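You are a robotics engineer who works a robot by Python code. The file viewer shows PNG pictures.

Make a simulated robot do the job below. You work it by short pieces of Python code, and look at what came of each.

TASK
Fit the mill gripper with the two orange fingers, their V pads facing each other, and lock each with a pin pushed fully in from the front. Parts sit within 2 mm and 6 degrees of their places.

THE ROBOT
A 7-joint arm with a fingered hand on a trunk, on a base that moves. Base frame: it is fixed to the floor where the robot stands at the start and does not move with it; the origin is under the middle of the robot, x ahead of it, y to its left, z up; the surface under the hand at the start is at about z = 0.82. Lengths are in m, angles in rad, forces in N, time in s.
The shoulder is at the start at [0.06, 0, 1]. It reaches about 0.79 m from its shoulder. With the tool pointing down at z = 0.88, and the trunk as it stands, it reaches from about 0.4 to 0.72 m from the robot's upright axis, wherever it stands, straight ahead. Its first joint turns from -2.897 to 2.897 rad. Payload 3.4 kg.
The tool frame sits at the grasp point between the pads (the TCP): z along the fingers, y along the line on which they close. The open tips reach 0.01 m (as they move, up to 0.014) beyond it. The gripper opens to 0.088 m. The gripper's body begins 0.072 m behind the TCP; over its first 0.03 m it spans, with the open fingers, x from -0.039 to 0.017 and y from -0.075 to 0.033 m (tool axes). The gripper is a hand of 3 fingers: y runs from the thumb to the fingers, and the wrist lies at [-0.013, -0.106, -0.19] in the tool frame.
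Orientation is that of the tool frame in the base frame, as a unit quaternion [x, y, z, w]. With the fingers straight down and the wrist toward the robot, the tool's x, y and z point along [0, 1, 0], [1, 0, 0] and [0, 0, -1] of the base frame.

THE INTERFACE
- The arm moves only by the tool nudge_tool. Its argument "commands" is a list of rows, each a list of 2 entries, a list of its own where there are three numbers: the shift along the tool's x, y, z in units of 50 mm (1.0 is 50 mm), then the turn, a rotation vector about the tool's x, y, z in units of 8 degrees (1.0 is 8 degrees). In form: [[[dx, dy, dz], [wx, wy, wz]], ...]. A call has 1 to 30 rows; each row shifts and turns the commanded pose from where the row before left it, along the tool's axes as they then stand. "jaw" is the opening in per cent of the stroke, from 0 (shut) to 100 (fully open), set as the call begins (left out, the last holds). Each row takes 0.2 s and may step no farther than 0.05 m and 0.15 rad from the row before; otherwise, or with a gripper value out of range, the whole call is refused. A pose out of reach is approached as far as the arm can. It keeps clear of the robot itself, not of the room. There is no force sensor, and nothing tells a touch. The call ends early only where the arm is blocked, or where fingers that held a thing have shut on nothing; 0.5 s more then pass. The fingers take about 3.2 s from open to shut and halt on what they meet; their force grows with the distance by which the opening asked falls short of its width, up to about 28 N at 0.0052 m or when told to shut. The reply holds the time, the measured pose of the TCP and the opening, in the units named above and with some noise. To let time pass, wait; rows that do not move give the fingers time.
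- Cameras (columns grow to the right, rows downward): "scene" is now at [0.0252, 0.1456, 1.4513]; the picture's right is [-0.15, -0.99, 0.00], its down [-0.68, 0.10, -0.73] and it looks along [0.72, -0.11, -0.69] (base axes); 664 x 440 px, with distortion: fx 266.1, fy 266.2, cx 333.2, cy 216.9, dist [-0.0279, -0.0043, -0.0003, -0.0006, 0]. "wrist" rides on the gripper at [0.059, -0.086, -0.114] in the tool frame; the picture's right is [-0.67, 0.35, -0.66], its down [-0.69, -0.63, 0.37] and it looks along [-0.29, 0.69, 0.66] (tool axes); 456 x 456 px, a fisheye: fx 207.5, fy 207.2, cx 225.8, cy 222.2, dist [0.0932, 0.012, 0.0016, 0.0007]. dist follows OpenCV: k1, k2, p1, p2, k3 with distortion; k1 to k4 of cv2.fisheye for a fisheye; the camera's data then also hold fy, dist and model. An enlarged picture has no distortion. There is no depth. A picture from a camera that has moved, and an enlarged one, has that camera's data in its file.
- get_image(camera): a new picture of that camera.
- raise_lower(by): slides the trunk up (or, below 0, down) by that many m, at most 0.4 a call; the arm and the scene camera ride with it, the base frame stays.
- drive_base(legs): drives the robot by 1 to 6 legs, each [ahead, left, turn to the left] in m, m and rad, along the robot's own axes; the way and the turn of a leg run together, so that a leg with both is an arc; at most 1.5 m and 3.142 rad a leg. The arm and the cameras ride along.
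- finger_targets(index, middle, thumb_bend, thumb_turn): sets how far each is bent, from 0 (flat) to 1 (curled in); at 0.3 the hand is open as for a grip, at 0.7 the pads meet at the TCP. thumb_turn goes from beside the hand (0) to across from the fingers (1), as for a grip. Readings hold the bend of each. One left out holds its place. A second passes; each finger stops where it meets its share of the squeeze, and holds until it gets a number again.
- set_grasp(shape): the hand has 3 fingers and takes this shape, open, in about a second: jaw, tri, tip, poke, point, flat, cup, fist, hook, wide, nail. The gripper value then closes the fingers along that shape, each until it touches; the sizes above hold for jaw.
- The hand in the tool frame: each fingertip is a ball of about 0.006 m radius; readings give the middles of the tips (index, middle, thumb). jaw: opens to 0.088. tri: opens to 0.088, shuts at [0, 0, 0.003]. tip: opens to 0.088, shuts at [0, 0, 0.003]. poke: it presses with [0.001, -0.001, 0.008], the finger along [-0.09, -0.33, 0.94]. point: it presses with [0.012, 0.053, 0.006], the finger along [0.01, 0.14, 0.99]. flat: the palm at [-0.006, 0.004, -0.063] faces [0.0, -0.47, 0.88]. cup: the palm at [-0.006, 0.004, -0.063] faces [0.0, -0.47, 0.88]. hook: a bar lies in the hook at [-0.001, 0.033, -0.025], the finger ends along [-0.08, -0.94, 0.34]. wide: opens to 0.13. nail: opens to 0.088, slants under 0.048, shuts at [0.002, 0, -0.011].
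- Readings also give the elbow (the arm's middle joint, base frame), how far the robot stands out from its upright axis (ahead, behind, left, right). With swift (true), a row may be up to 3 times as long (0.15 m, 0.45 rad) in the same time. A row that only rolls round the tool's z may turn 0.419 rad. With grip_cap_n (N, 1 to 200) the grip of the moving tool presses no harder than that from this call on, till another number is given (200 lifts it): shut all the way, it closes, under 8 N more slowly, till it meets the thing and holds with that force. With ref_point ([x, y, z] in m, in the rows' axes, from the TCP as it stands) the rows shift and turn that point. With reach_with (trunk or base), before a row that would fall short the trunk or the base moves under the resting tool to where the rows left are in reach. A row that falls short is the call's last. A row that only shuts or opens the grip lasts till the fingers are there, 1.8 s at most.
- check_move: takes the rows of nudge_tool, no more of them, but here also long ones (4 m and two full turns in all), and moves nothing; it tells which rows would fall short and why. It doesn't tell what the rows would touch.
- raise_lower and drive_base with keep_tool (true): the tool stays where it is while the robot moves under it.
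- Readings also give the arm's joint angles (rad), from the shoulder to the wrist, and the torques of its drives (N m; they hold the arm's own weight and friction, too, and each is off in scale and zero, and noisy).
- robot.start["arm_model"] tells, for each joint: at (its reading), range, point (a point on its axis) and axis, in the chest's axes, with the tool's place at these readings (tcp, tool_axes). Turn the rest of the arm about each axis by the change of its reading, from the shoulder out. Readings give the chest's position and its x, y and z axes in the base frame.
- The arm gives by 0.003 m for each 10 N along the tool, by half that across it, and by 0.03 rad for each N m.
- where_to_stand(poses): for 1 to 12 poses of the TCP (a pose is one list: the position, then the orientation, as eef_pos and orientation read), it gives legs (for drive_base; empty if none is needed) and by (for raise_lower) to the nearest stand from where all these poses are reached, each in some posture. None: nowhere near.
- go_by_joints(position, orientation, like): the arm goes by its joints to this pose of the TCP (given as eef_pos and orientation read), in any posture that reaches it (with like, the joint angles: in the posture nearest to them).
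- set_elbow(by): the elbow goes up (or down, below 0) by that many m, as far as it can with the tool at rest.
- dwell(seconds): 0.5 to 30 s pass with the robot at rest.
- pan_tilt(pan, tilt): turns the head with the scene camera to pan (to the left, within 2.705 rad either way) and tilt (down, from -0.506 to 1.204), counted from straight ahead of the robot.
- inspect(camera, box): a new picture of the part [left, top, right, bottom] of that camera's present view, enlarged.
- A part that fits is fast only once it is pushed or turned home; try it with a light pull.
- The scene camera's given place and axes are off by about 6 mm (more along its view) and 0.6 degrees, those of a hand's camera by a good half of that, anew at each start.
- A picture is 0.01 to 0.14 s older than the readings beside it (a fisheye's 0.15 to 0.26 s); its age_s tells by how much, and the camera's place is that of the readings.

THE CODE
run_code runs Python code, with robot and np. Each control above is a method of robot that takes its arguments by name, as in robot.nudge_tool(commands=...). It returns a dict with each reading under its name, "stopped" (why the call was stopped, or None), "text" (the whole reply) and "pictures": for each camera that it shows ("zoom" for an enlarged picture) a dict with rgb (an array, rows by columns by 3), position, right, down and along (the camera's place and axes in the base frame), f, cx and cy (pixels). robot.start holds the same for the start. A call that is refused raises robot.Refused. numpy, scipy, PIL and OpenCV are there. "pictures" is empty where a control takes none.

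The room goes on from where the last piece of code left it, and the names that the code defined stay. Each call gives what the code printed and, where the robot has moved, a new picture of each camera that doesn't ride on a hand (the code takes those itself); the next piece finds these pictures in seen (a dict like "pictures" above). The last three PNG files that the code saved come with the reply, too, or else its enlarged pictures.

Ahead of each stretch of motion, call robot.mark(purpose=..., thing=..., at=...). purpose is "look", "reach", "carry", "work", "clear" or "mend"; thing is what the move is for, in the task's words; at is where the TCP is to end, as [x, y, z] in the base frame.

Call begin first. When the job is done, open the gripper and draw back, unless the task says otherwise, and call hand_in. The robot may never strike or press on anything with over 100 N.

Request:
begin()

```text
The code runs in /workdir/runs/start0.
clock: 0.0
eef_pos: [0.4643, -0.0265, 1.1721]
orientation: [0.707, 0.708, 0.0, 0.001]
gripper_width: 0.0878
shape: jaw
bend: [0.3, 0.3, 0.3, 0.97]
fingertips: [[0.0044, 0.0493, 0.0016], [-0.0095, 0.0498, 0.0028], [0.0004, -0.0499, 0.0013]]
joint angles: [0.065, -0.113, -0.058, 1.475, 0.075, 1.138, -0.133]
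joint torques: [-0.05, -5.45, 0.09, -5.52, 0.08, -0.41, 0.02]
elbow: [0.0663, 0.0003, 1.2621]
trunk travel left (down, up): [-0.473, 0.117]
robot x, y, heading: [-0.0019, -0.0015, 0.002]
stands out: [0.528, 0.245, 0.238, 0.237]
chest position: [0.0, 0.0, 1.0006]
chest axes: [[1.0, 0.0, 0.0005], [0.0, 1.0, -0.0005], [-0.0005, 0.0005, 1.0]]
head pan, tilt: [-0.152, 0.757]
at 0 s; pictures: scene
```

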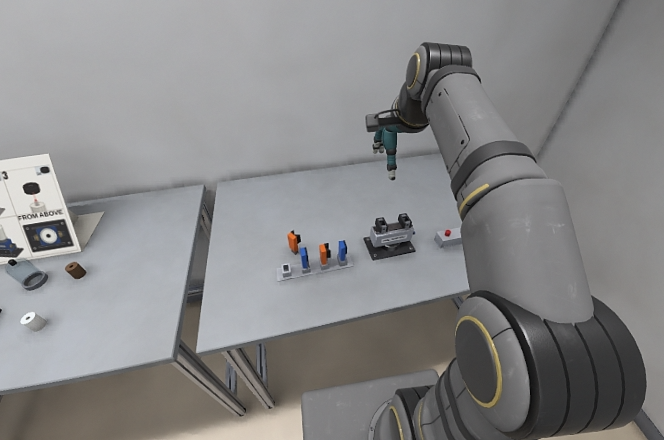

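```python
from PIL import Image
import os
print(os.getcwd())
print(robot.start.keys())
print(robot.start['arm_model'])
def save(p,name,s=1):
    im=Image.fromarray(p['rgb'])
    if s!=1: im=im.resize((int(im.width*s),int(im.height*s)),Image.LANCZOS)
    im.save(name)
Z={}
for n,b in dict(all=[260,180,480,310],rack=[268,215,368,290],mill=[350,200,430,270]).items():
    r=robot.inspect(camera='scene',box=b)
    Z[n]=r['pictures']['zoom']; save(Z[n],n+'.png')
    print({k:(v if k!='rgb' else v.shape) for k,v in Z[n].items()})
print(r['text'])
```

```text
/workdir/runs/start0
dict_keys(['stopped', 'text', 'clock', 'eef_pos', 'orientation', 'gripper_width', 'shape', 'bend', 'fingertips', 'joint angles', 'joint torques', 'elbow', 'trunk travel left (down, up)', 'robot x, y, heading', 'stands out', 'chest position', 'chest axes', 'head pan, tilt', 'pictures', 'arm_model'])
{'at': [0.06528, -0.1131, -0.0576, 1.47515, 0.0754, 1.13865, -0.13352], 'range': [[-2.86234, 2.86234], [-1.46608, 2.05949], [-2.56563, 2.56563], [0.03491, 2.56563], [-2.86234, 2.86234], [-2.00713, 2.00713], [-3.00197, 3.00197]], 'point': [[0.0604, -0.0004, -0.1532], [0.0605, -0.0005, 0.0003], [0.0517, 0.0, 0.0779], [0.0651, -0.0029, 0.2629], [0.1545, -0.0143, 0.3169], [0.3596, -0.0398, 0.3606], [0.4017, -0.0398, 0.3047]], 'axis': [[-0.0005, 0.0005, -1.0], [0.0653, 0.9979, 0.0005], [-0.1122, 0.0069, 0.9937], [0.1222, 0.9925, 0.0069], [0.9709, -0.1209, 0.2066], [0.1063, 0.9911, 0.0806], [0.6014, 0.0004, -0.7989]], 'slides': [False, False, False, False, False, False, False], 'tcp': [0.4654, -0.027, 0.1707], 'tool_axes': [[0.0, 1.0, 0.0005], [1.0, 0.0, -0.0005], [-0.0005, 0.0005, -1.0]]}
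{'position': array([0.0252, 0.1456, 1.4513]), 'right': array([-1.505e-01, -9.886e-01,  4.000e-04]), 'down': array([-0.6785,  0.103 , -0.7274]), 'along': array([ 0.7191, -0.1098, -0.6862]), 'f': 794.2, 'cx': 219.5, 'cy': 134.8, 'age_s': 0.037, 'rgb': (441, 664, 3)}
{'position': array([0.0252, 0.1456, 1.4513]), 'right': array([-1.505e-01, -9.886e-01,  4.000e-04]), 'down': array([-0.6785,  0.103 , -0.7274]), 'along': array([ 0.7191, -0.1098, -0.6862]), 'f': 1557.9, 'cx': 421.3, 'cy': 10.8, 'age_s': 0.037, 'rgb': (441, 664, 3)}
{'position': array([0.0252, 0.1456, 1.4513]), 'right': array([-1.505e-01, -9.886e-01,  4.000e-04]), 'down': array([-0.6785,  0.103 , -0.7274]), 'along': array([ 0.7191, -0.1098, -0.6862]), 'f': 1666.9, 'cx': -25.6, 'cy': 106.3, 'age_s': 0.037, 'rgb': (441, 664, 3)}
6.26 times; it has an f, cx and cy of its own
at 0 s; pictures: all.png, rack.png, mill.png
```

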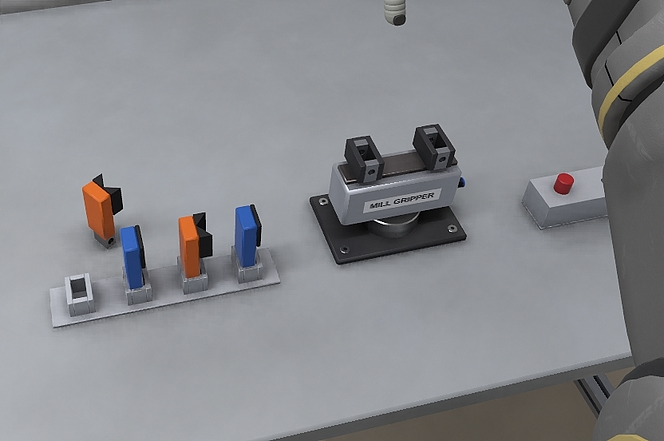

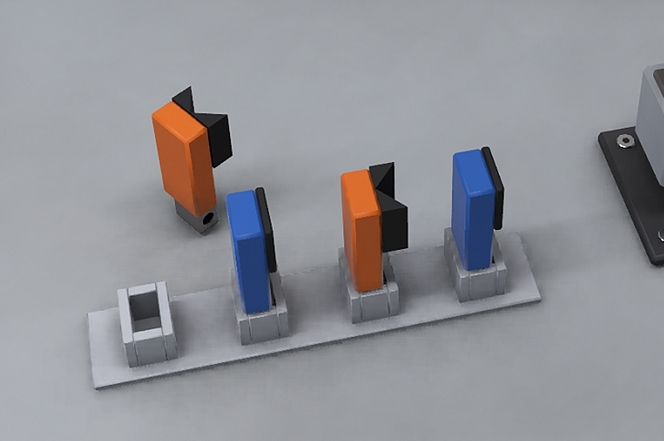

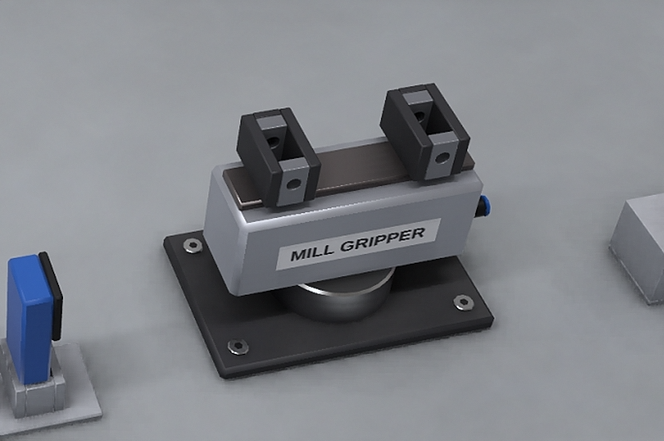

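```python
for n,b in dict(pins=[420,205,490,260],loose=[270,222,320,262]).items():
    r=robot.inspect(camera='scene',box=b)
    Z[n]=r['pictures']['zoom']; save(Z[n],n+'.png',1.5)
    print({k:(v if k!='rgb' else v.shape) for k,v in Z[n].items()})
r=robot.get_image(camera='wrist'); W0=r['pictures']['wrist']; save(W0,'w.png',2)
print({k:(v if k!='rgb' else v.shape) for k,v in W0.items()})
print({k:(v if k!='rgb' else v.shape) for k,v in robot.start['pictures']['scene'].items()})
```

```text
{'position': array([0.0252, 0.1456, 1.4513]), 'right': array([-1.505e-01, -9.886e-01,  4.000e-04]), 'down': array([-0.6785,  0.103 , -0.7274]), 'along': array([ 0.7191, -0.1098, -0.6862]), 'f': 2109.3, 'cx': -642.6, 'cy': 94.8, 'age_s': 0.037, 'rgb': (441, 664, 3)}
{'position': array([0.0252, 0.1456, 1.4513]), 'right': array([-1.505e-01, -9.886e-01,  4.000e-04]), 'down': array([-0.6785,  0.103 , -0.7274]), 'along': array([ 0.7191, -0.1098, -0.6862]), 'f': 2924.7, 'cx': 752.6, 'cy': -56.2, 'age_s': 0.037, 'rgb': (441, 664, 3)}
{'position': array([0.3783, 0.0329, 1.2835]), 'right': array([ 0.3485, -0.6682,  0.6574]), 'down': array([-0.6289, -0.6867, -0.3646]), 'along': array([ 0.695 , -0.2864, -0.6595]), 'f': 207.5, 'cx': 225.8, 'cy': 222.2, 'fy': 207.2, 'dist': array([0.0932, 0.012 , 0.0016, 0.0007]), 'model': 'fisheye', 'age_s': 0.21, 'rgb': (456, 456, 3)}
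{'position': array([0.0252, 0.1456, 1.4513]), 'right': array([-1.505e-01, -9.886e-01,  4.000e-04]), 'down': array([-0.6785,  0.103 , -0.7274]), 'along': array([ 0.7191, -0.1098, -0.6862]), 'f': 266.1, 'cx': 333.2, 'cy': 216.9, 'fy': 266.2, 'dist': array([-0.0279, -0.0043, -0.0003, -0.0006,  0.    ]), 'model': 'radial', 'age_s': 0.037, 'rgb': (440, 664, 3)}
at 0 s; pictures: pins.png, loose.png, w.png
```

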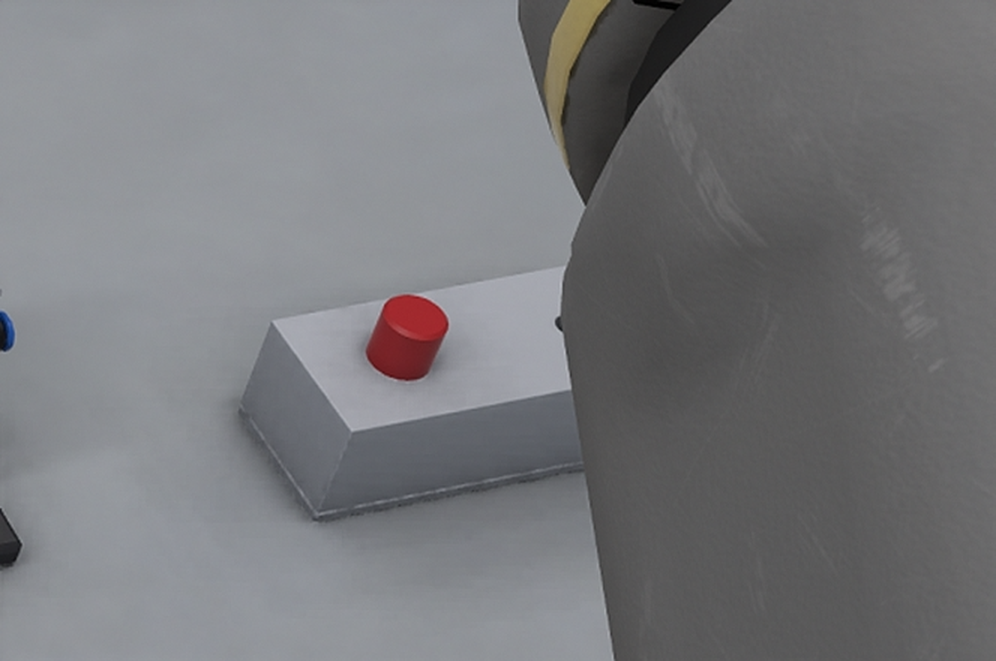

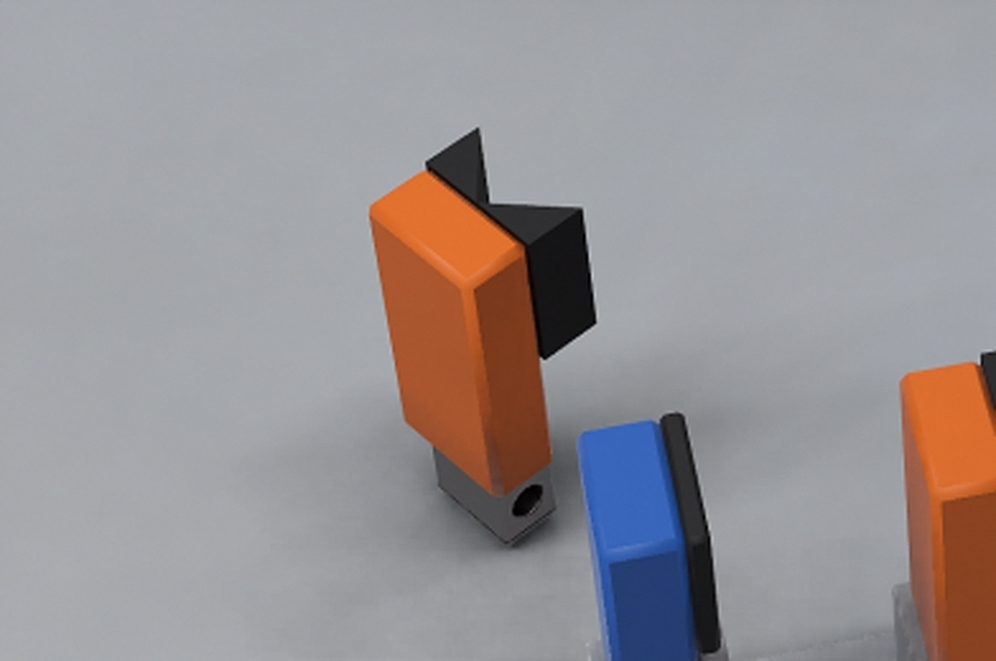

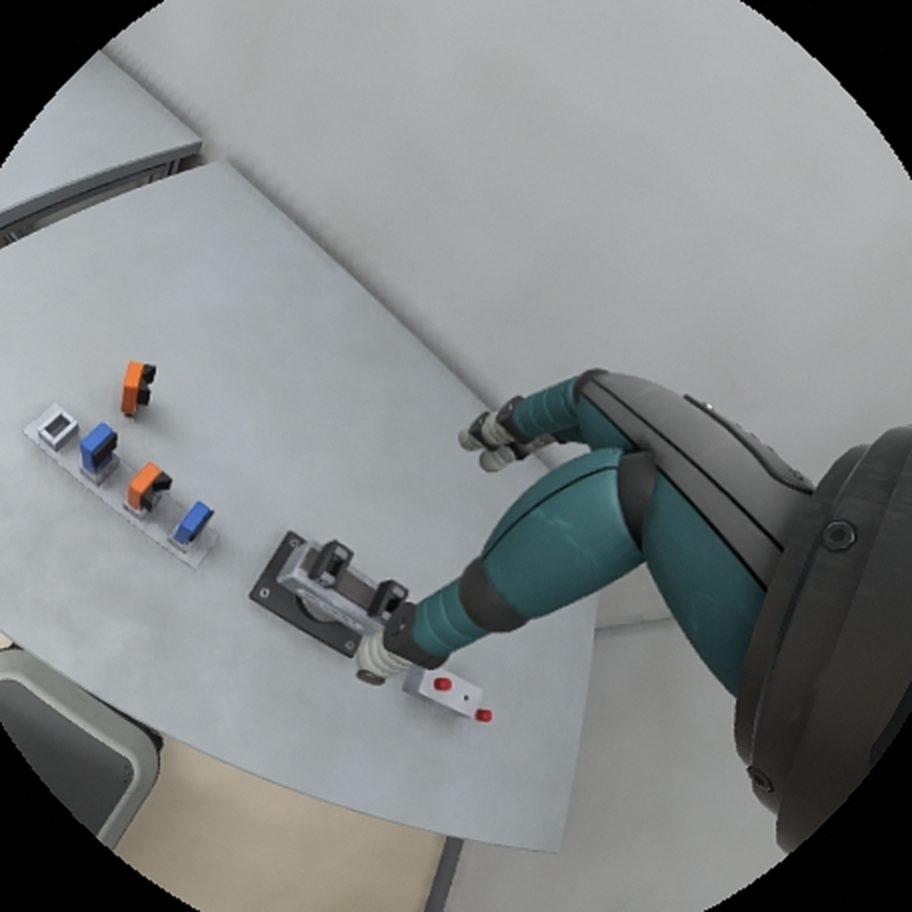

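```python
for n,b in dict(wpins=[190,315,260,380],wmill=[115,255,215,340],wrack=[5,170,115,290]).items():
    r=robot.inspect(camera='wrist',box=b)
    Z[n]=r['pictures']['zoom']; save(Z[n],n+'.png',2)
    print({k:(v if k!='rgb' else v.shape) for k,v in Z[n].items()})
```

```text
{'position': array([0.3783, 0.0329, 1.2835]), 'right': array([ 0.3485, -0.6682,  0.6574]), 'down': array([-0.6289, -0.6867, -0.3646]), 'along': array([ 0.695 , -0.2864, -0.6595]), 'f': 1084.6, 'cx': 233.0, 'cy': -510.7, 'age_s': 0.21, 'rgb': (456, 456, 3)}
{'position': array([0.3783, 0.0329, 1.2835]), 'right': array([ 0.3485, -0.6682,  0.6574]), 'down': array([-0.6289, -0.6867, -0.3646]), 'along': array([ 0.695 , -0.2864, -0.6595]), 'f': 797.6, 'cx': 497.7, 'cy': -100.8, 'age_s': 0.21, 'rgb': (456, 456, 3)}
{'position': array([0.3783, 0.0329, 1.2835]), 'right': array([ 0.3485, -0.6682,  0.6574]), 'down': array([-0.6289, -0.6867, -0.3646]), 'along': array([ 0.695 , -0.2864, -0.6595]), 'f': 490.6, 'cx': 737.1, 'cy': 200.5, 'age_s': 0.21, 'rgb': (456, 456, 3)}
at 0 s; pictures: wpins.png, wmill.png, wrack.png
```

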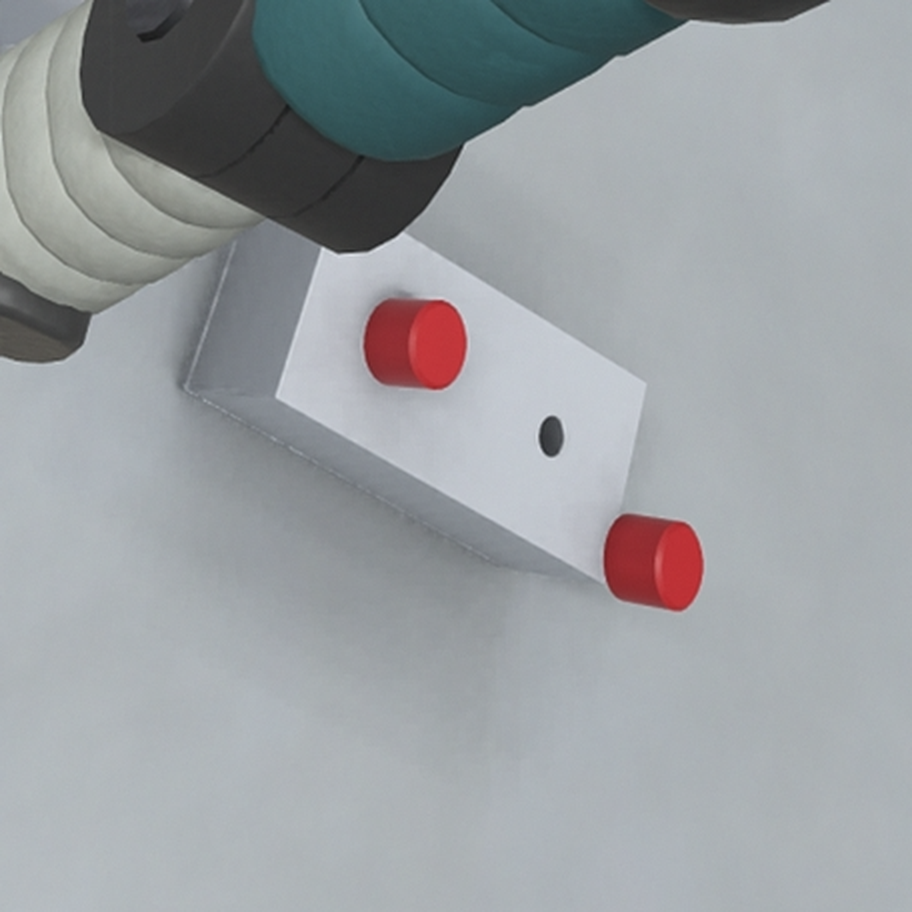

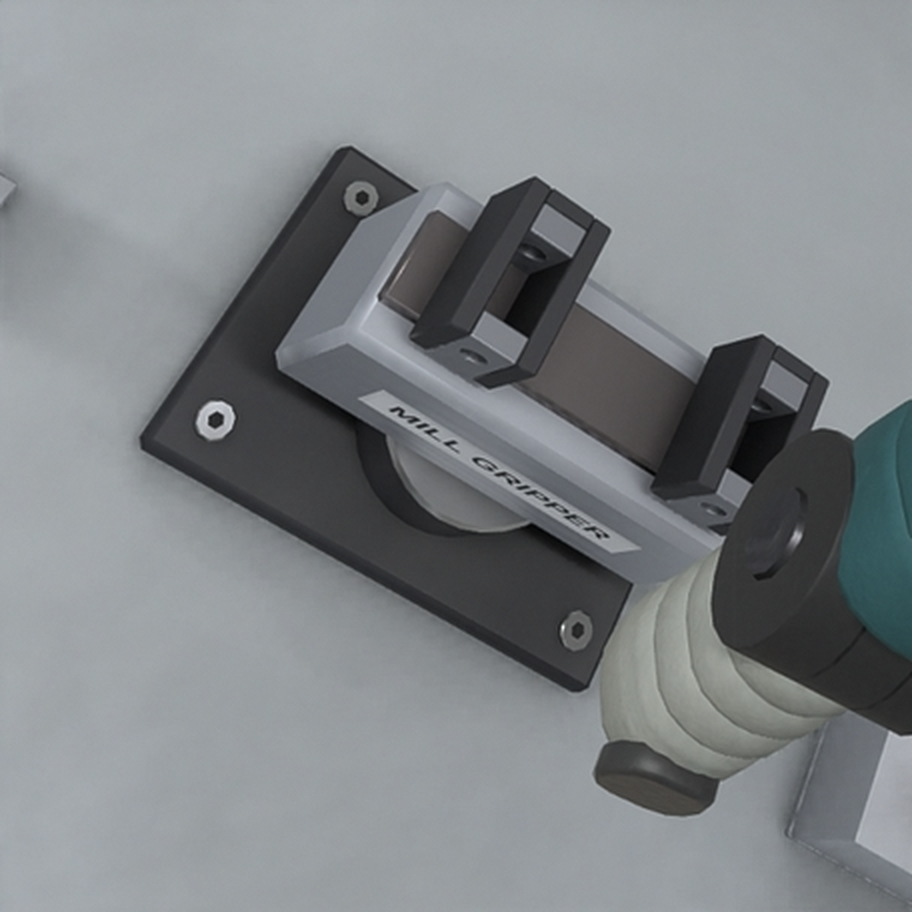

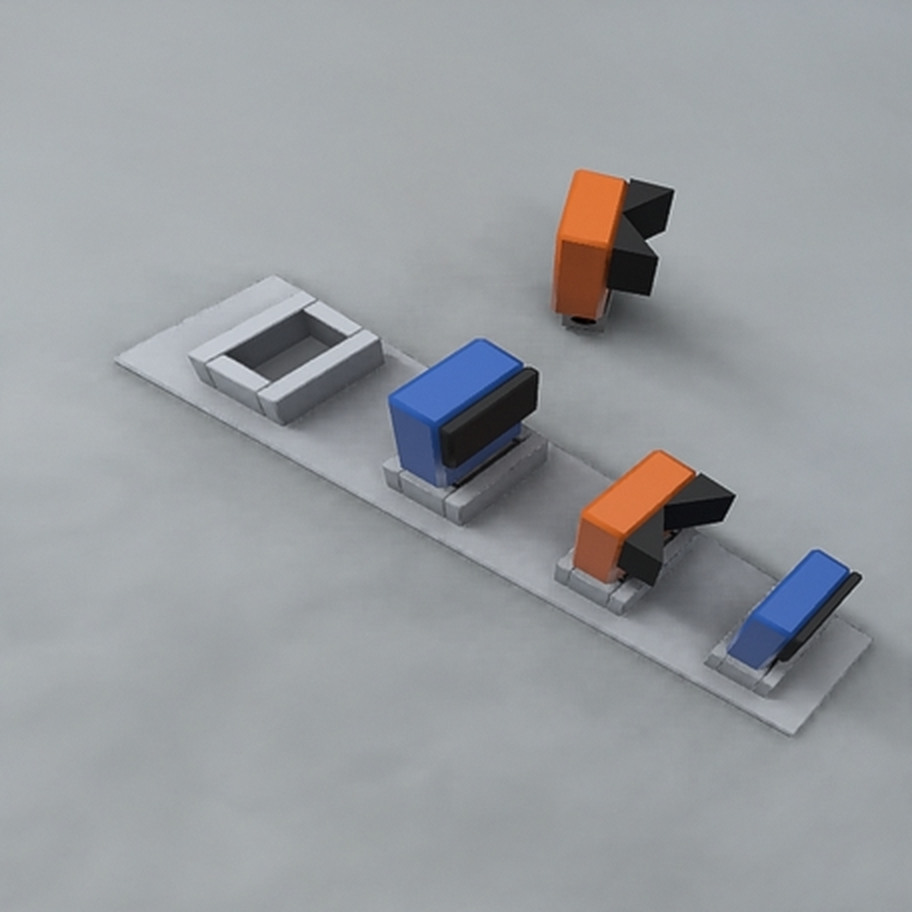

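```python
from scipy.spatial.transform import Rotation as Rot
from scipy.optimize import least_squares
import cv2
np.set_printoptions(precision=4,suppress=True,linewidth=160)
def ray(p,uv,s=1):
    u=(uv[0]+0.5)/s-0.5; v=(uv[1]+0.5)/s-0.5
    d=p['along']+p['right']*(u-p['cx'])/p['f']+p['down']*(v-p['cy'])/p['f']
    return np.array(p['position']),d/np.linalg.norm(d)
def tri(*rays):
    A=np.zeros((3,3));b=np.zeros(3)
    for o,d in rays:
        M=np.eye(3)-np.outer(d,d);A+=M;b+=M@o
    x=np.linalg.solve(A,b)
    return x,[round(float(np.linalg.norm(np.cross(x-o,d))),4) for o,d in rays]
def onz(r,z):
    o,d=r; return o+d*(z-o[2])/d[2]
C={
'screwBL':(('mill',(193,245),1),('wmill',(361,198),2)),
'screwFL':(('mill',(237,347),1),('wmill',(215,419),2)),
'screwFR':(('mill',(463,302),1),('wmill',(577,630),2)),
'holeL':(('mill',(293,184),1),('wmill',(472,357),2)),
'holeR':(('mill',(442,158),1),('wmill',(713,509),2)),
'sL_bl':(('mill',(241,115),1),('wmill',(536,177),2)),
'sL_br':(('mill',(290,107),1),('wmill',(611,228),2)),
'sR_bl':(('mill',(387,91),1),('wmill',(763,335),2)),
'sR_br':(('mill',(434,83),1),('wmill',(829,379),2)),
'pin1top':(('pins',(415,316),1.5),('wpins',(440,344),2)),
'blkFLtop':(('pins',(352,431),1.5),('wpins',(277,398),2)),
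'blkFLbot':(('pins',(316,516),1.5),('wpins',(185,387),2)),
'rackFL':(('rack',(95,387),1),('wrack',(115,359),2)),
'rackFR':(('rack',(540,298),1),('wrack',(793,734),2)),
'rackBL':(('rack',(88,313),1),('wrack',(274,276),2)),
'looseV1':(('loose',(479,128),1.5),('wrack',(674,189),2)),
'looseV2':(('loose',(582,208),1.5),('wrack',(657,256),2)),
'rackV1':(('rack',(394,162),1),('wrack',(735,495),2)),
'rackV2':(('rack',(407,206),1),('wrack',(662,563),2)),
}
for k,v in C.items():
    print(k,*tri(*[ray(Z[n],uv,s) for n,uv,s in v]))
```

```text
screwBL [ 0.5563 -0.049   0.8337] [0.0036, 0.0036]
screwFL [ 0.4911 -0.0539  0.8337] [0.0038, 0.0038]
screwFR [ 0.4979 -0.166   0.84  ] [0.0041, 0.0041]
holeL [ 0.508  -0.0736  0.9237] [0.0036, 0.0036]
holeR [ 0.5124 -0.1431  0.9263] [0.0038, 0.0038]
sL_bl [ 0.5468 -0.06    0.9307] [0.0038, 0.0038]
sL_br [ 0.5482 -0.0828  0.9314] [0.0033, 0.0033]
sR_bl [ 0.5498 -0.1293  0.9346] [0.0041, 0.0041]
sR_br [ 0.5517 -0.1518  0.9348] [0.0036, 0.0036]
pin1top [ 0.5077 -0.2763  0.8861] [0.0044, 0.0044]
blkFLtop [ 0.4871 -0.2551  0.8697] [0.0044, 0.0044]
blkFLbot [ 0.4877 -0.2559  0.8363] [0.0044, 0.0044]
rackFL [0.45   0.2324 0.825 ] [0.0022, 0.0022]
rackFR [0.4676 0.0159 0.8269] [0.0034, 0.0034]
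rackBL [0.4926 0.2357 0.8246] [0.0024, 0.0024]
looseV1 [0.5697 0.1763 0.8952] [0.0019, 0.0019]
looseV2 [0.5465 0.1595 0.8967] [0.0019, 0.0019]
rackV1 [0.4983 0.0837 0.9037] [0.0025, 0.0025]
rackV2 [0.47   0.0815 0.9054] [0.0027, 0.0027]
at 0 s; pictures: none, as the robot has not moved
```

```python
for i in range(4):
    r=robot.get_image(camera='wrist')
    p=r['pictures']['wrist']
    print(r.keys() if i==0 else '', r.get('eef_pos'), r.get('orientation'), p['position'],p['along'])
print(r['text'])
print(robot.start['eef_pos'],robot.start['orientation'])
S0=robot.start['pictures']['scene']
def ray_s(p,uv):
    K=np.array([[p['f'],0,p['cx']],[0,p['fy'],p['cy']],[0,0,1]])
    pt=np.array([[uv]],float)
    n=(cv2.fisheye.undistortPoints(pt,K,p['dist']) if p['model']=='fisheye' else cv2.undistortPoints(pt,K,p['dist']))[0,0]
    d=p['along']+p['right']*n[0]+p['down']*n[1]
    return np.array(p['position']),d/np.linalg.norm(d)
for uv in [(197,352),(468,290),(218,182),(440,154)]: print(onz(ray_s(S0,uv),0.82))
for z in (0.87,0.875,0.88): print('pin1',onz(ray(Z['wpins'],(440,344),2),z),'pin2',onz(ray(Z['wpins'],(681,565),2),z))
print('hole2',onz(ray(Z['wpins'],(551,436),2),0.86))
r=robot.check_move(commands=[[[0,0,1],[0,0,0]]]); print(r)
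```

```text
dict_keys(['stopped', 'text', 'taken', 'pictures']) None None [0.3783 0.0329 1.2835] [ 0.695  -0.2864 -0.6595]
 None None [0.3783 0.0329 1.2835] [ 0.695  -0.2864 -0.6595]
 None None [0.3783 0.0329 1.2835] [ 0.695  -0.2864 -0.6595]
 None None [0.3783 0.0329 1.2835] [ 0.695  -0.2864 -0.6595]
taken
[0.4643, -0.0265, 1.1721] [0.707, 0.708, 0.0, 0.001]
[0.2912 0.4175 0.82  ]
[ 0.3477 -0.2722  0.82  ]
[0.9595 0.4736 0.82  ]
[ 1.0337 -0.5113  0.82  ]
pin1 [ 0.5143 -0.2946  0.87  ] pin2 [ 0.5078 -0.3775  0.87  ]
pin1 [ 0.5127 -0.2906  0.875 ] pin2 [ 0.5062 -0.3725  0.875 ]
pin1 [ 0.511  -0.2866  0.88  ] pin2 [ 0.5047 -0.3675  0.88  ]
hole2 [ 0.5162 -0.3399  0.86  ]
{'stopped': None, 'text': 'every row is in reach\nfingertips at the last pose, as now bent (base frame): [[0.514, -0.021, 1.119], [0.515, -0.035, 1.118], [0.415, -0.026, 1.12]]', 'every row is in reach': '', 'fingertips at the last pose, as now bent (base frame)': [[0.514, -0.021, 1.119], [0.515, -0.035, 1.118], [0.415, -0.026, 1.12]], 'pictures': {}}
at 0 s; pictures: scene
```

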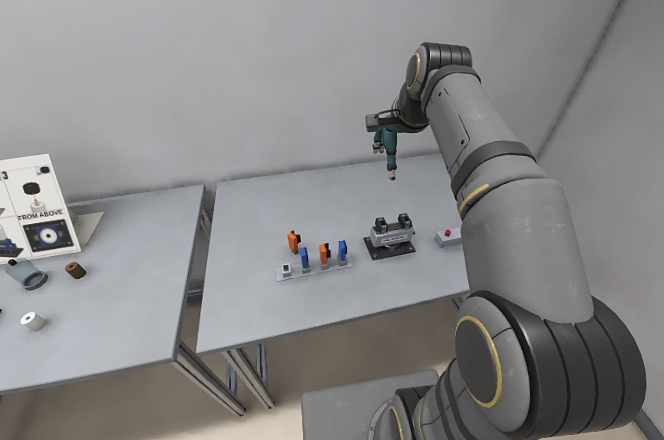

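```python
def zoom(n,cam,b,s=2):
    r=robot.inspect(camera=cam,box=[int(round(x)) for x in b])
    Z[n]=r['pictures']['zoom']; Z[n]['cam']=cam; save(Z[n],n+'.png',s); Z[n]['s']=s
    return Z[n]
for n in Z: Z[n]['cam']='wrist' if n[0]=='w' else 'scene'
zoom('sock','scene',[366,207,418,241],2)
zoom('rf','scene',[304,238,348,272],2)
zoom('wsock','wrist',[150,263,210,323],2);
```

```text
at 0 s; pictures: sock.png, rf.png, wsock.png
```

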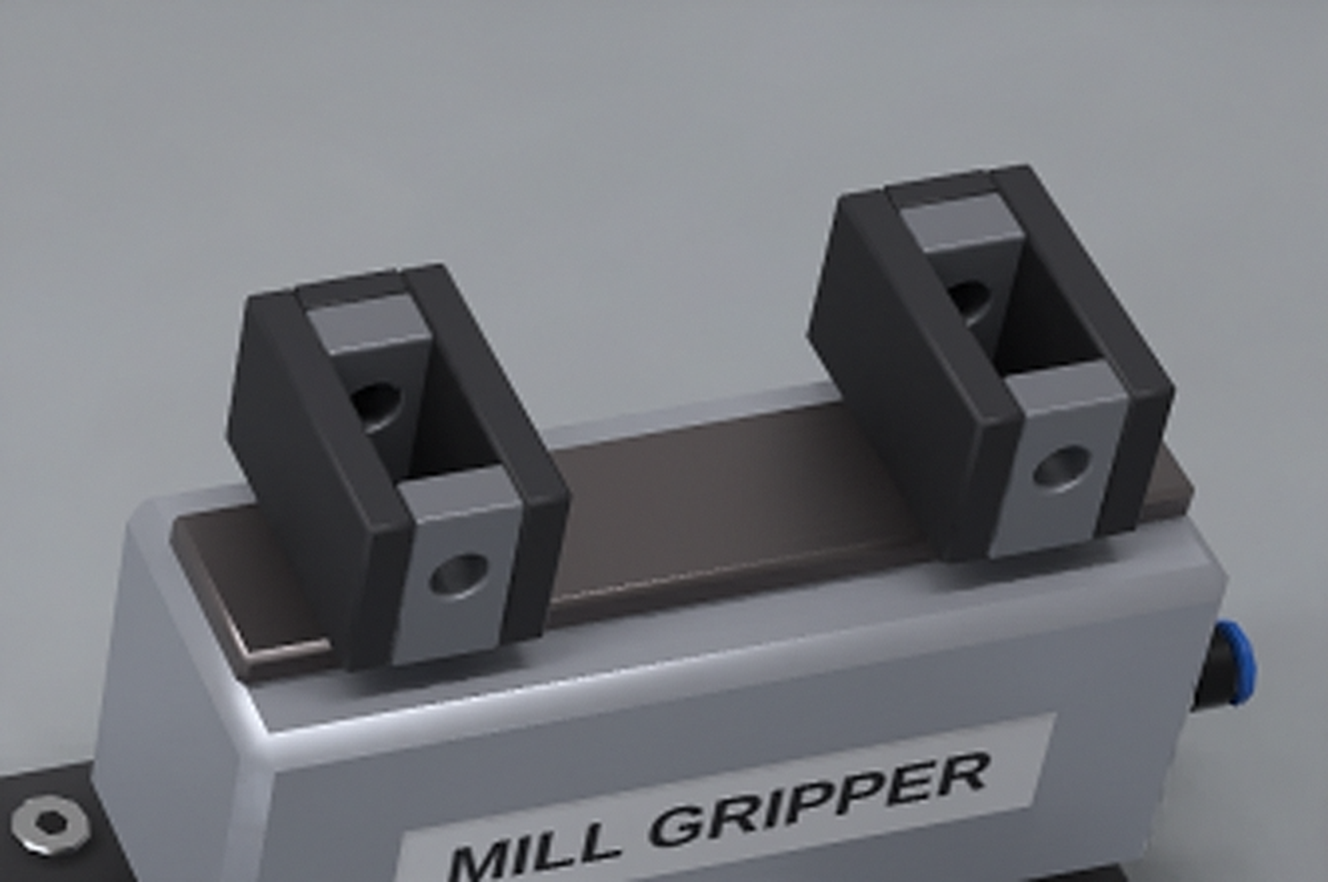

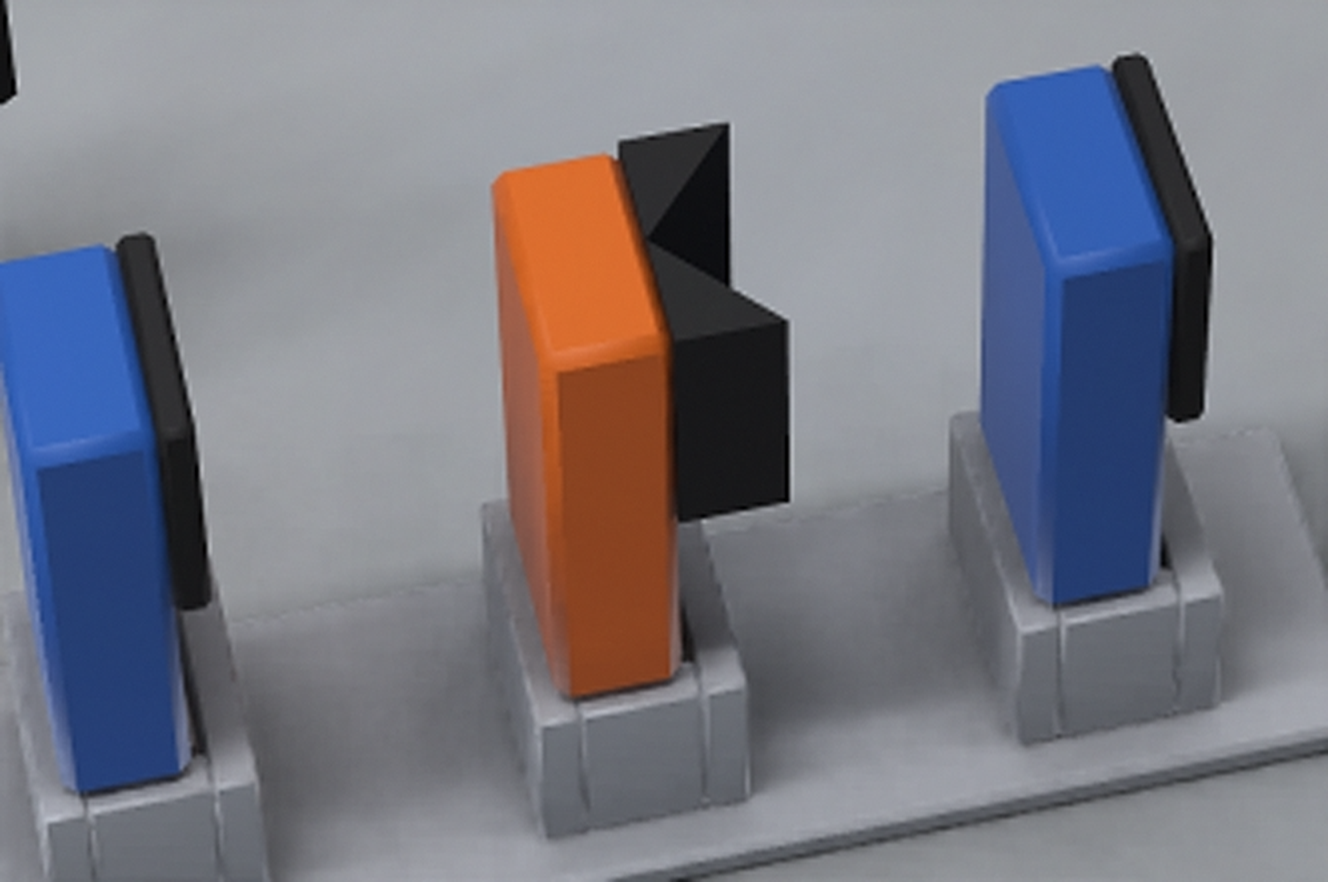

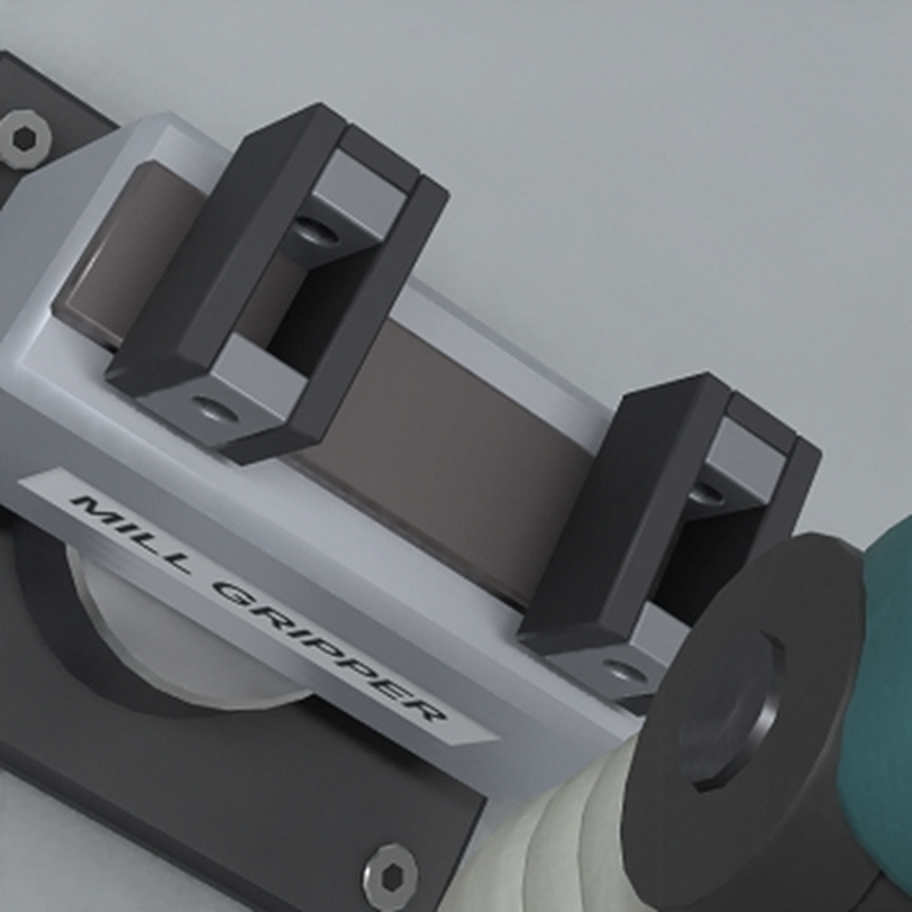

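```python
def Rz(a): return Rot.from_euler('z',a).as_matrix()
def RV(v): return Rot.from_rotvec(v).as_matrix()
P={'scene':np.zeros(6),'wrist':np.zeros(6),
   'mill':np.array([0.53,-0.106,0.925,0.05]), 'md':np.array([0.035,0.011,0.006,0.007,0.009,0.022]), # half spacing,l,w,t,hole depth,H
   'f1':np.array([0.484,0.10,0.90,0.08]),'f2':np.array([0.55,0.18,0.895,0.63]),'fd':np.array([0.014,0.012,0.028]),
   'zs':np.array([0.83]),'zr':np.array([0.823]),
   'sBL':np.array([0.556,-0.049]),'sFL':np.array([0.491,-0.054]),'sFR':np.array([0.498,-0.166]),
   'rFL':np.array([0.45,0.232]),'rFR':np.array([0.467,0.016]),'rBL':np.array([0.4926,0.2357]),
   'blk':np.array([0.487,-0.255,0.86,0.05]),'bd':np.array([0.044,0.1,0.034]),'p1':np.array([0.5077,-0.2763,0.88])}
PRI={'scene':(np.zeros(6),np.array([.004,.004,.007,.007,.007,.007])),'wrist':(np.zeros(6),np.array([.002,.002,.004,.004,.004,.004])),'zr':(np.array([0.823]),np.array([0.005]))}
def millpt(P,side,loc):
    m=P['mill'];return m[:3]+Rz(m[3])@(np.array(loc)+[0,P['md'][0]*(1 if side=='L' else -1),0])
def pt(P,name):
    a=name.split('.')
    if a[0] in 'LR':
        d,l,w,t,h,H=P['md']
        loc={'fl':(-l-t,w,0),'fr':(-l-t,-w,0),'ifl':(-l,w,0),'ifr':(-l,-w,0),'ibl':(l,w,0),'ibr':(l,-w,0),'bl':(l+t,w,0),'br':(l+t,-w,0),'h':(-l-t,0,-h),'hb':(l,0,-h),'dl':(-l-t,w,-H),'dr':(-l-t,-w,-H),'c':(0,0,0)}[a[1]]
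        return millpt(P,a[0],loc)
    if a[0] in('f1','f2'):  # origin: top of the V's root; V faces local -y
        f=P[a[0]];return f[:3]+Rz(f[3])@floc(P,a[1])
    if a[0]=='blk':
        b=P['blk'];D,W,H=P['bd']
        return b[:3]+Rz(b[3])@np.array({'fl':(0,0,0),'fld':(0,0,-H),'bl':(D,0,0),'bld':(D,0,-H),'fr':(0,-W,0),'br':(D,-W,0),'frd':(0,-W,-H)}[a[1]])
    if len(P[name])==2: return np.r_[P[name],P['z'+name[0]]]
    return P[name]
def floc(P,k):
    a,c,h=P['fd']
    return np.array({'c':(0,0,0),'tf':(-a,-c,0),'tb':(a,-c,0),'rf':(-a,0,0),'rb':(a,0,0),'tfd':(-a,-c,-h),'tbd':(a,-c,-h),'rfd':(-a,0,-h),'rbd':(a,0,-h)}[k],float)
def camR(p):
    M=np.c_[p['right'],p['down'],p['along']];u,_,vt=np.linalg.svd(M);return u@vt
def cpose(p,P_=None):
    P_=P_ or P
    if 'R' not in p: p['R']=camR(p)
    c=P_[p['cam']];return p['position']+p['R']@c[:3],p['R']@RV(c[3:])
def proj(p,X,P_=None,s=1):
    o,R=cpose(p,P_);x=(np.asarray(X)-o)@R
    return (np.stack([x[...,0]/x[...,2]*p['f']+p['cx'],x[...,1]/x[...,2]*p['f']+p['cy']],-1)+.5)*s-.5
def cray(n,uv,s=2):
    p=Z[n];o,R=cpose(p);u=(uv[0]+.5)/s-.5;v=(uv[1]+.5)/s-.5
    d=R@np.array([(u-p['cx'])/p['f'],(v-p['cy'])/p['f'],1]);return o,d/np.linalg.norm(d)
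OBS=[]
def ob(n,s,d,sig=1.0):
    global OBS
    OBS=[o for o in OBS if not(o[0]==n and o[2] in d)]
    for k,uv in d.items(): OBS.append((n,s,k,np.array(uv,float),sig))
ob('sock',2,{'L.fl':(415,521),'L.fr':(521,503),'L.ifl':(396,484),'L.ifr':(501,465),'L.ibl':(329,355),'L.ibr':(432,336),'L.bl':(308,312),'L.br':(409,294),'L.h':(458,575),'L.dl':(392,665),'L.dr':(498,645),
 'R.fl':(1026,413),'R.fr':(1129,394),'R.ifl':(1003,378),'R.ifr':(1104,359),'R.ibl':(925,253),'R.ibr':(1025,235),'R.bl':(899,210),'R.br':(998,193),'R.h':(1061,467),'R.dl':(990,556),'R.dr':(1093,537)})
ob('wsock',2,{'L.fl':(210,369),'L.fr':(286,419),'L.ifl':(233,331),'L.ifr':(308,380),'L.ibl':(312,190),'L.ibr':(384,240),'L.bl':(338,148),'L.br':(408,197),'L.h':(214,409),
 'R.ibl':(704,458),'R.ibr':(769,503),'R.bl':(724,414),'R.br':(787,459),'R.h':(624,672),'R.fl':(627,643),'R.ifl':(645,603),'sBL':(25,138),'sFR':(391,877)})
ob('sock',2,{'sBL':(51,823)})
ob('mill',1,{'sFL':(237,346),'sFR':(463,301)})
ob('wmill',2,{'sFL':(215,419)})
ob('rf',2,{'f1.tb':(729,122),'f1.rb':(618,141),'f1.c':(647,240),'f1.tf':(789,321),'f1.rf':(675,341),'f1.tfd':(790,501),'f1.rfd':(679,522)})
ob('loose',1.5,{'f2.tb':(479,127),'f2.rb':(426,163),'f2.tf':(582,208),'f2.rf':(528,246),'f2.tfd':(597,322),'f2.rfd':(544,360)})
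ob('wrack',2,{'f2.tb':(674,189),'f2.rb':(631,179),'f2.tf':(657,257),'f2.tfd':(651,297),'f2.tbd':(668,231),'f1.tb':(735,495),'f1.rb':(699,473),'f1.tf':(662,563),'f1.tfd':(654,587),'f1.tbd':(725,521),'rFL':(115,358),'rFR':(793,733),'rBL':(274,276)},0.8)
ob('rack',1,{'rFL':(95,386),'rFR':(540,297),'rBL':(88,313)},1.5)
ob('pins',1.5,{'p1':(415,316),'blk.fl':(352,431),'blk.fld':(316,516),'blk.bl':(273,321),'blk.bld':(240,410)})
ob('wpins',2,{'p1':(440,344),'blk.fl':(277,398),'blk.fld':(185,387),'blk.br':(647,383),'blk.fr':(607,586)})
def BA(verbose=True):
    keys=list(P);sz=[len(P[k]) for k in keys]
    def un(x): return dict(zip(keys,np.split(x,np.cumsum(sz)[:-1])))
    def res(x):
        Q=un(x);r=[(proj(Z[n],pt(Q,k),Q,s)-uv)/s/sig for n,s,k,uv,sig in OBS]
        r+=[(Q[k]-m)/sd for k,(m,sd) in PRI.items()]
        return np.concatenate(r)
    o=least_squares(res,np.concatenate([P[k] for k in keys]),x_scale=0.001,loss='soft_l1',f_scale=1.5)
    P.update(un(o.x));sd=un(np.sqrt(np.diag(np.linalg.pinv(o.jac.T@o.jac))))
    r=res(o.x)[:2*len(OBS)].reshape(-1,2)
    print('rms',r.std(),[(OBS[i][0],OBS[i][2],r[i].round(1)) for i in np.argsort(-np.linalg.norm(r,axis=1))[:4]])
    if verbose:
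        for k in keys: print(k,P[k],'+-',sd[k])
BA()
```

```text
rms 0.6736604638866092 [('wsock', 'R.ifl', array([ 0.8, -2.2])), ('wsock', 'L.fl', array([-1. ,  2.1])), ('wsock', 'L.fr', array([-0.8,  1.7])), ('sock', 'R.ibl', array([-1. , -1.5]))]
scene [ 0.0009  0.0017 -0.0058  0.002   0.0023  0.0044] +- [0.0025 0.0029 0.006  0.0035 0.0037 0.0036]
wrist [-0.0002 -0.0003  0.003   0.0032 -0.0072  0.0051] +- [0.0019 0.0019 0.0038 0.0037 0.0043 0.0039]
mill [ 0.5308 -0.1097  0.9276  0.0779] +- [0.0038 0.0029 0.0043 0.0049]
md [0.0359 0.0106 0.0062 0.0065 0.0096 0.0222] +- [0.0004 0.0001 0.0001 0.0001 0.0003 0.0003]
f1 [0.4835 0.0949 0.9041 0.078 ] +- [0.0036 0.0025 0.0044 0.0073]
f2 [0.5494 0.1772 0.899  0.6369] +- [0.0041 0.003  0.0044 0.0088]
fd [0.0139 0.012  0.0297] +- [0.0002 0.0002 0.0004]
zs [0.8306] +- [0.0052]
zr [0.826] +- [0.005]
sBL [ 0.5577 -0.049 ] +- [0.0042 0.0028]
sFL [ 0.4922 -0.0539] +- [0.0038 0.0027]
sFR [ 0.5014 -0.1692] +- [0.0039 0.0035]
rFL [0.4503 0.2337] +- [0.0039 0.0033]
rFR [0.4681 0.0168] +- [0.0037 0.0025]
rBL [0.4924 0.2366] +- [0.004  0.0034]
blk [ 0.4925 -0.2632  0.8557  0.0816] +- [0.004  0.0043 0.0051 0.0068]
bd [0.039  0.0991 0.0335] +- [0.0006 0.0014 0.0007]
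p1 [ 0.5143 -0.2859  0.8713] +- [0.0041 0.0045 0.005 ]
at 0 s; pictures: none, as the robot has not moved
```

```python
def onplane(r,p0,n):
    o,d=r;return o+d*np.dot(p0-o,n)/np.dot(d,n)
f=P['f2'];Rf=Rz(f[3])
for k,uv in dict(back_bot_near=(495,495),body_r_bot=(551,462),top_l=(473,290),top_r=(523,256)).items():
    print(k,(onplane(cray('loose',uv,1.5),f[:3]+Rf@[-0.014,0,0],Rf[:,0])-f[:3])@Rf)
for k,uv in dict(t1=(508,541),t2=(556,509),hole=(527,500)).items():
    print(k,(onplane(cray('loose',uv,1.5),f[:3]+Rf@[-0.010,0,0],Rf[:,0])-f[:3])@Rf)
for z in (0.819,0.822):
  for uv in [(438,487),(508,541),(556,509)]: print(z,(onz(cray('loose',uv,1.5),z)-f[:3])@Rf)
f=P['f1'];Rf=Rz(f[3])
for k,uv in dict(bl=(571,698),br=(671,679),tl=(557,375),tr=(660,357)).items():
    print(k,(onplane(cray('rf',uv,2),f[:3]+Rf@[-0.014,0,0],Rf[:,0])-f[:3])@Rf)
AM=robot.start['arm_model'];q0=np.array(AM['at']);RG=np.array(AM['range'])
def FK(q,chest=np.array([0,0,1.0006])):
    R=np.eye(3);t=np.zeros(3);pts=[]
    for i in range(7):
        a=np.array(AM['axis'][i]);p=np.array(AM['point'][i]);pts.append(R@p+t+chest)
        Ri=RV(a/np.linalg.norm(a)*(q[i]-q0[i]));t=t+R@(p-Ri@p);R=R@Ri
    return R@AM['tcp']+t+chest,R@np.array(AM['tool_axes']).T,np.array(pts)
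def IK(p,R,qs,chest=np.array([0,0,1.0006])):
    def f(q):
        pp,RR,_=FK(q,chest);return np.r_[(pp-p)*5,Rot.from_matrix(RR@R.T).as_rotvec(),0.01*(q-qs)]
    o=least_squares(f,np.clip(qs,RG[:,0]+1e-3,RG[:,1]-1e-3),bounds=(RG[:,0],RG[:,1]));return o.x,np.linalg.norm(o.fun[:6])
RD=np.array([[0,1,0],[1,0,0],[0,0,-1.]])
def down(yaw): return Rz(yaw)@RD
for nm,p,ys in [('f1',[.4835,.097,.892],[4.5,94.5,-85.5]),('L',[.528,-.078,.973],[4.5,94.5,-85.5,-175.5]),('f2',[.549,.18,.887],[36,-54,126,-144]),('R',[.533,-.142,.973],[4.5,94.5,-85.5,184.5])]:
    for y in ys:
        q=q0.copy()
        for a in np.linspace(0,1,8)[1:]: q,e=IK(np.array(p),down(np.radians(y*a)),q)
        print(nm,y,q.round(2),round(e,3),FK(q)[2][3].round(2))
zoom('tang','scene',[284,240,308,258],2);
```

```text
back_bot_near [-0.014   0.0144 -0.0543]
body_r_bot [-0.014   0.0017 -0.0561]
top_l [-0.014   0.0124 -0.0015]
top_r [-0.014   0.0014 -0.0016]
t1 [-0.01    0.0106 -0.0742]
t2 [-0.01   -0.0007 -0.0749]
hole [-0.01    0.0053 -0.0671]
0.819 [ 0.0131  0.009  -0.08  ]
0.819 [-0.006  0.008 -0.08 ]
0.819 [-0.0065 -0.003  -0.08  ]
0.822 [ 0.011   0.0103 -0.077 ]
0.822 [-0.0081  0.0094 -0.077 ]
0.822 [-0.0086 -0.0016 -0.077 ]
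bl [-0.014   0.0126 -0.0566]
br [-0.014   0.0015 -0.0566]
tl [-0.014   0.0124 -0.0018]
tr [-0.014   0.0016 -0.002 ]
f1 4.5 [-0.29  0.13 -0.05  2.14 -0.36  0.25  0.48] 0.0 [0.13 0.02 1.25]
f1 94.5 [ 0.38  0.56  0.47  1.58  0.44  1.12 -1.83] 0.0 [ 0.22 -0.05  1.2 ]
f1 -85.5 [-0.57  0.54 -0.14  1.55 -0.54  1.34  2.14] 0.0 [0.2  0.08 1.21]
L 4.5 [ 0.23  0.16 -0.04  1.81  0.38  0.59 -0.6 ] 0.0 [ 0.13 -0.02  1.25]
L 94.5 [ 0.45  0.79  0.18  0.88  0.47  1.72 -1.94] 0.0 [ 0.25 -0.09  1.16]
L -85.5 [-0.3   0.45 -0.32  1.44 -0.53  1.27  1.67] 0.0 [0.2  0.03 1.22]
L -175.5 [-0.    0.86 -0.23  0.77  0.    2.01  2.86] 0.172 [ 0.28 -0.01  1.15]
f2 36 [ 0.09  0.49  0.43  1.69  0.1   0.39 -0.48] 0.0 [0.21 0.   1.22]
f2 -54 [-0.93  0.78 -0.58  1.31 -0.28  1.08  1.58] 0.0 [0.2  0.15 1.17]
f2 126 [-0.07  1.3   0.69  0.32 -0.04  1.79 -1.85] 0.002 [0.32 0.04 1.04]
f2 -144 [-0.47  1.2  -0.19  0.41  0.01  2.01  2.85] 0.193 [0.29 0.11 1.06]
R 4.5 [ 0.4   0.26 -0.02  1.68  0.49  0.67 -0.8 ] 0.0 [ 0.15 -0.04  1.24]
R 94.5 [ 0.5   1.1   0.18  0.34  0.45  1.98 -1.92] 0.001 [ 0.28 -0.11  1.09]
R -85.5 [-0.29  0.5  -0.51  1.41 -0.43  1.16  1.49] 0.0 [0.21 0.03 1.21]
R 184.5 [ 0.64  0.96  1.03  0.93 -0.81  2.01 -3.  ] 0.305 [ 0.26 -0.11  1.14]
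at 0 s; pictures: tang.png
```

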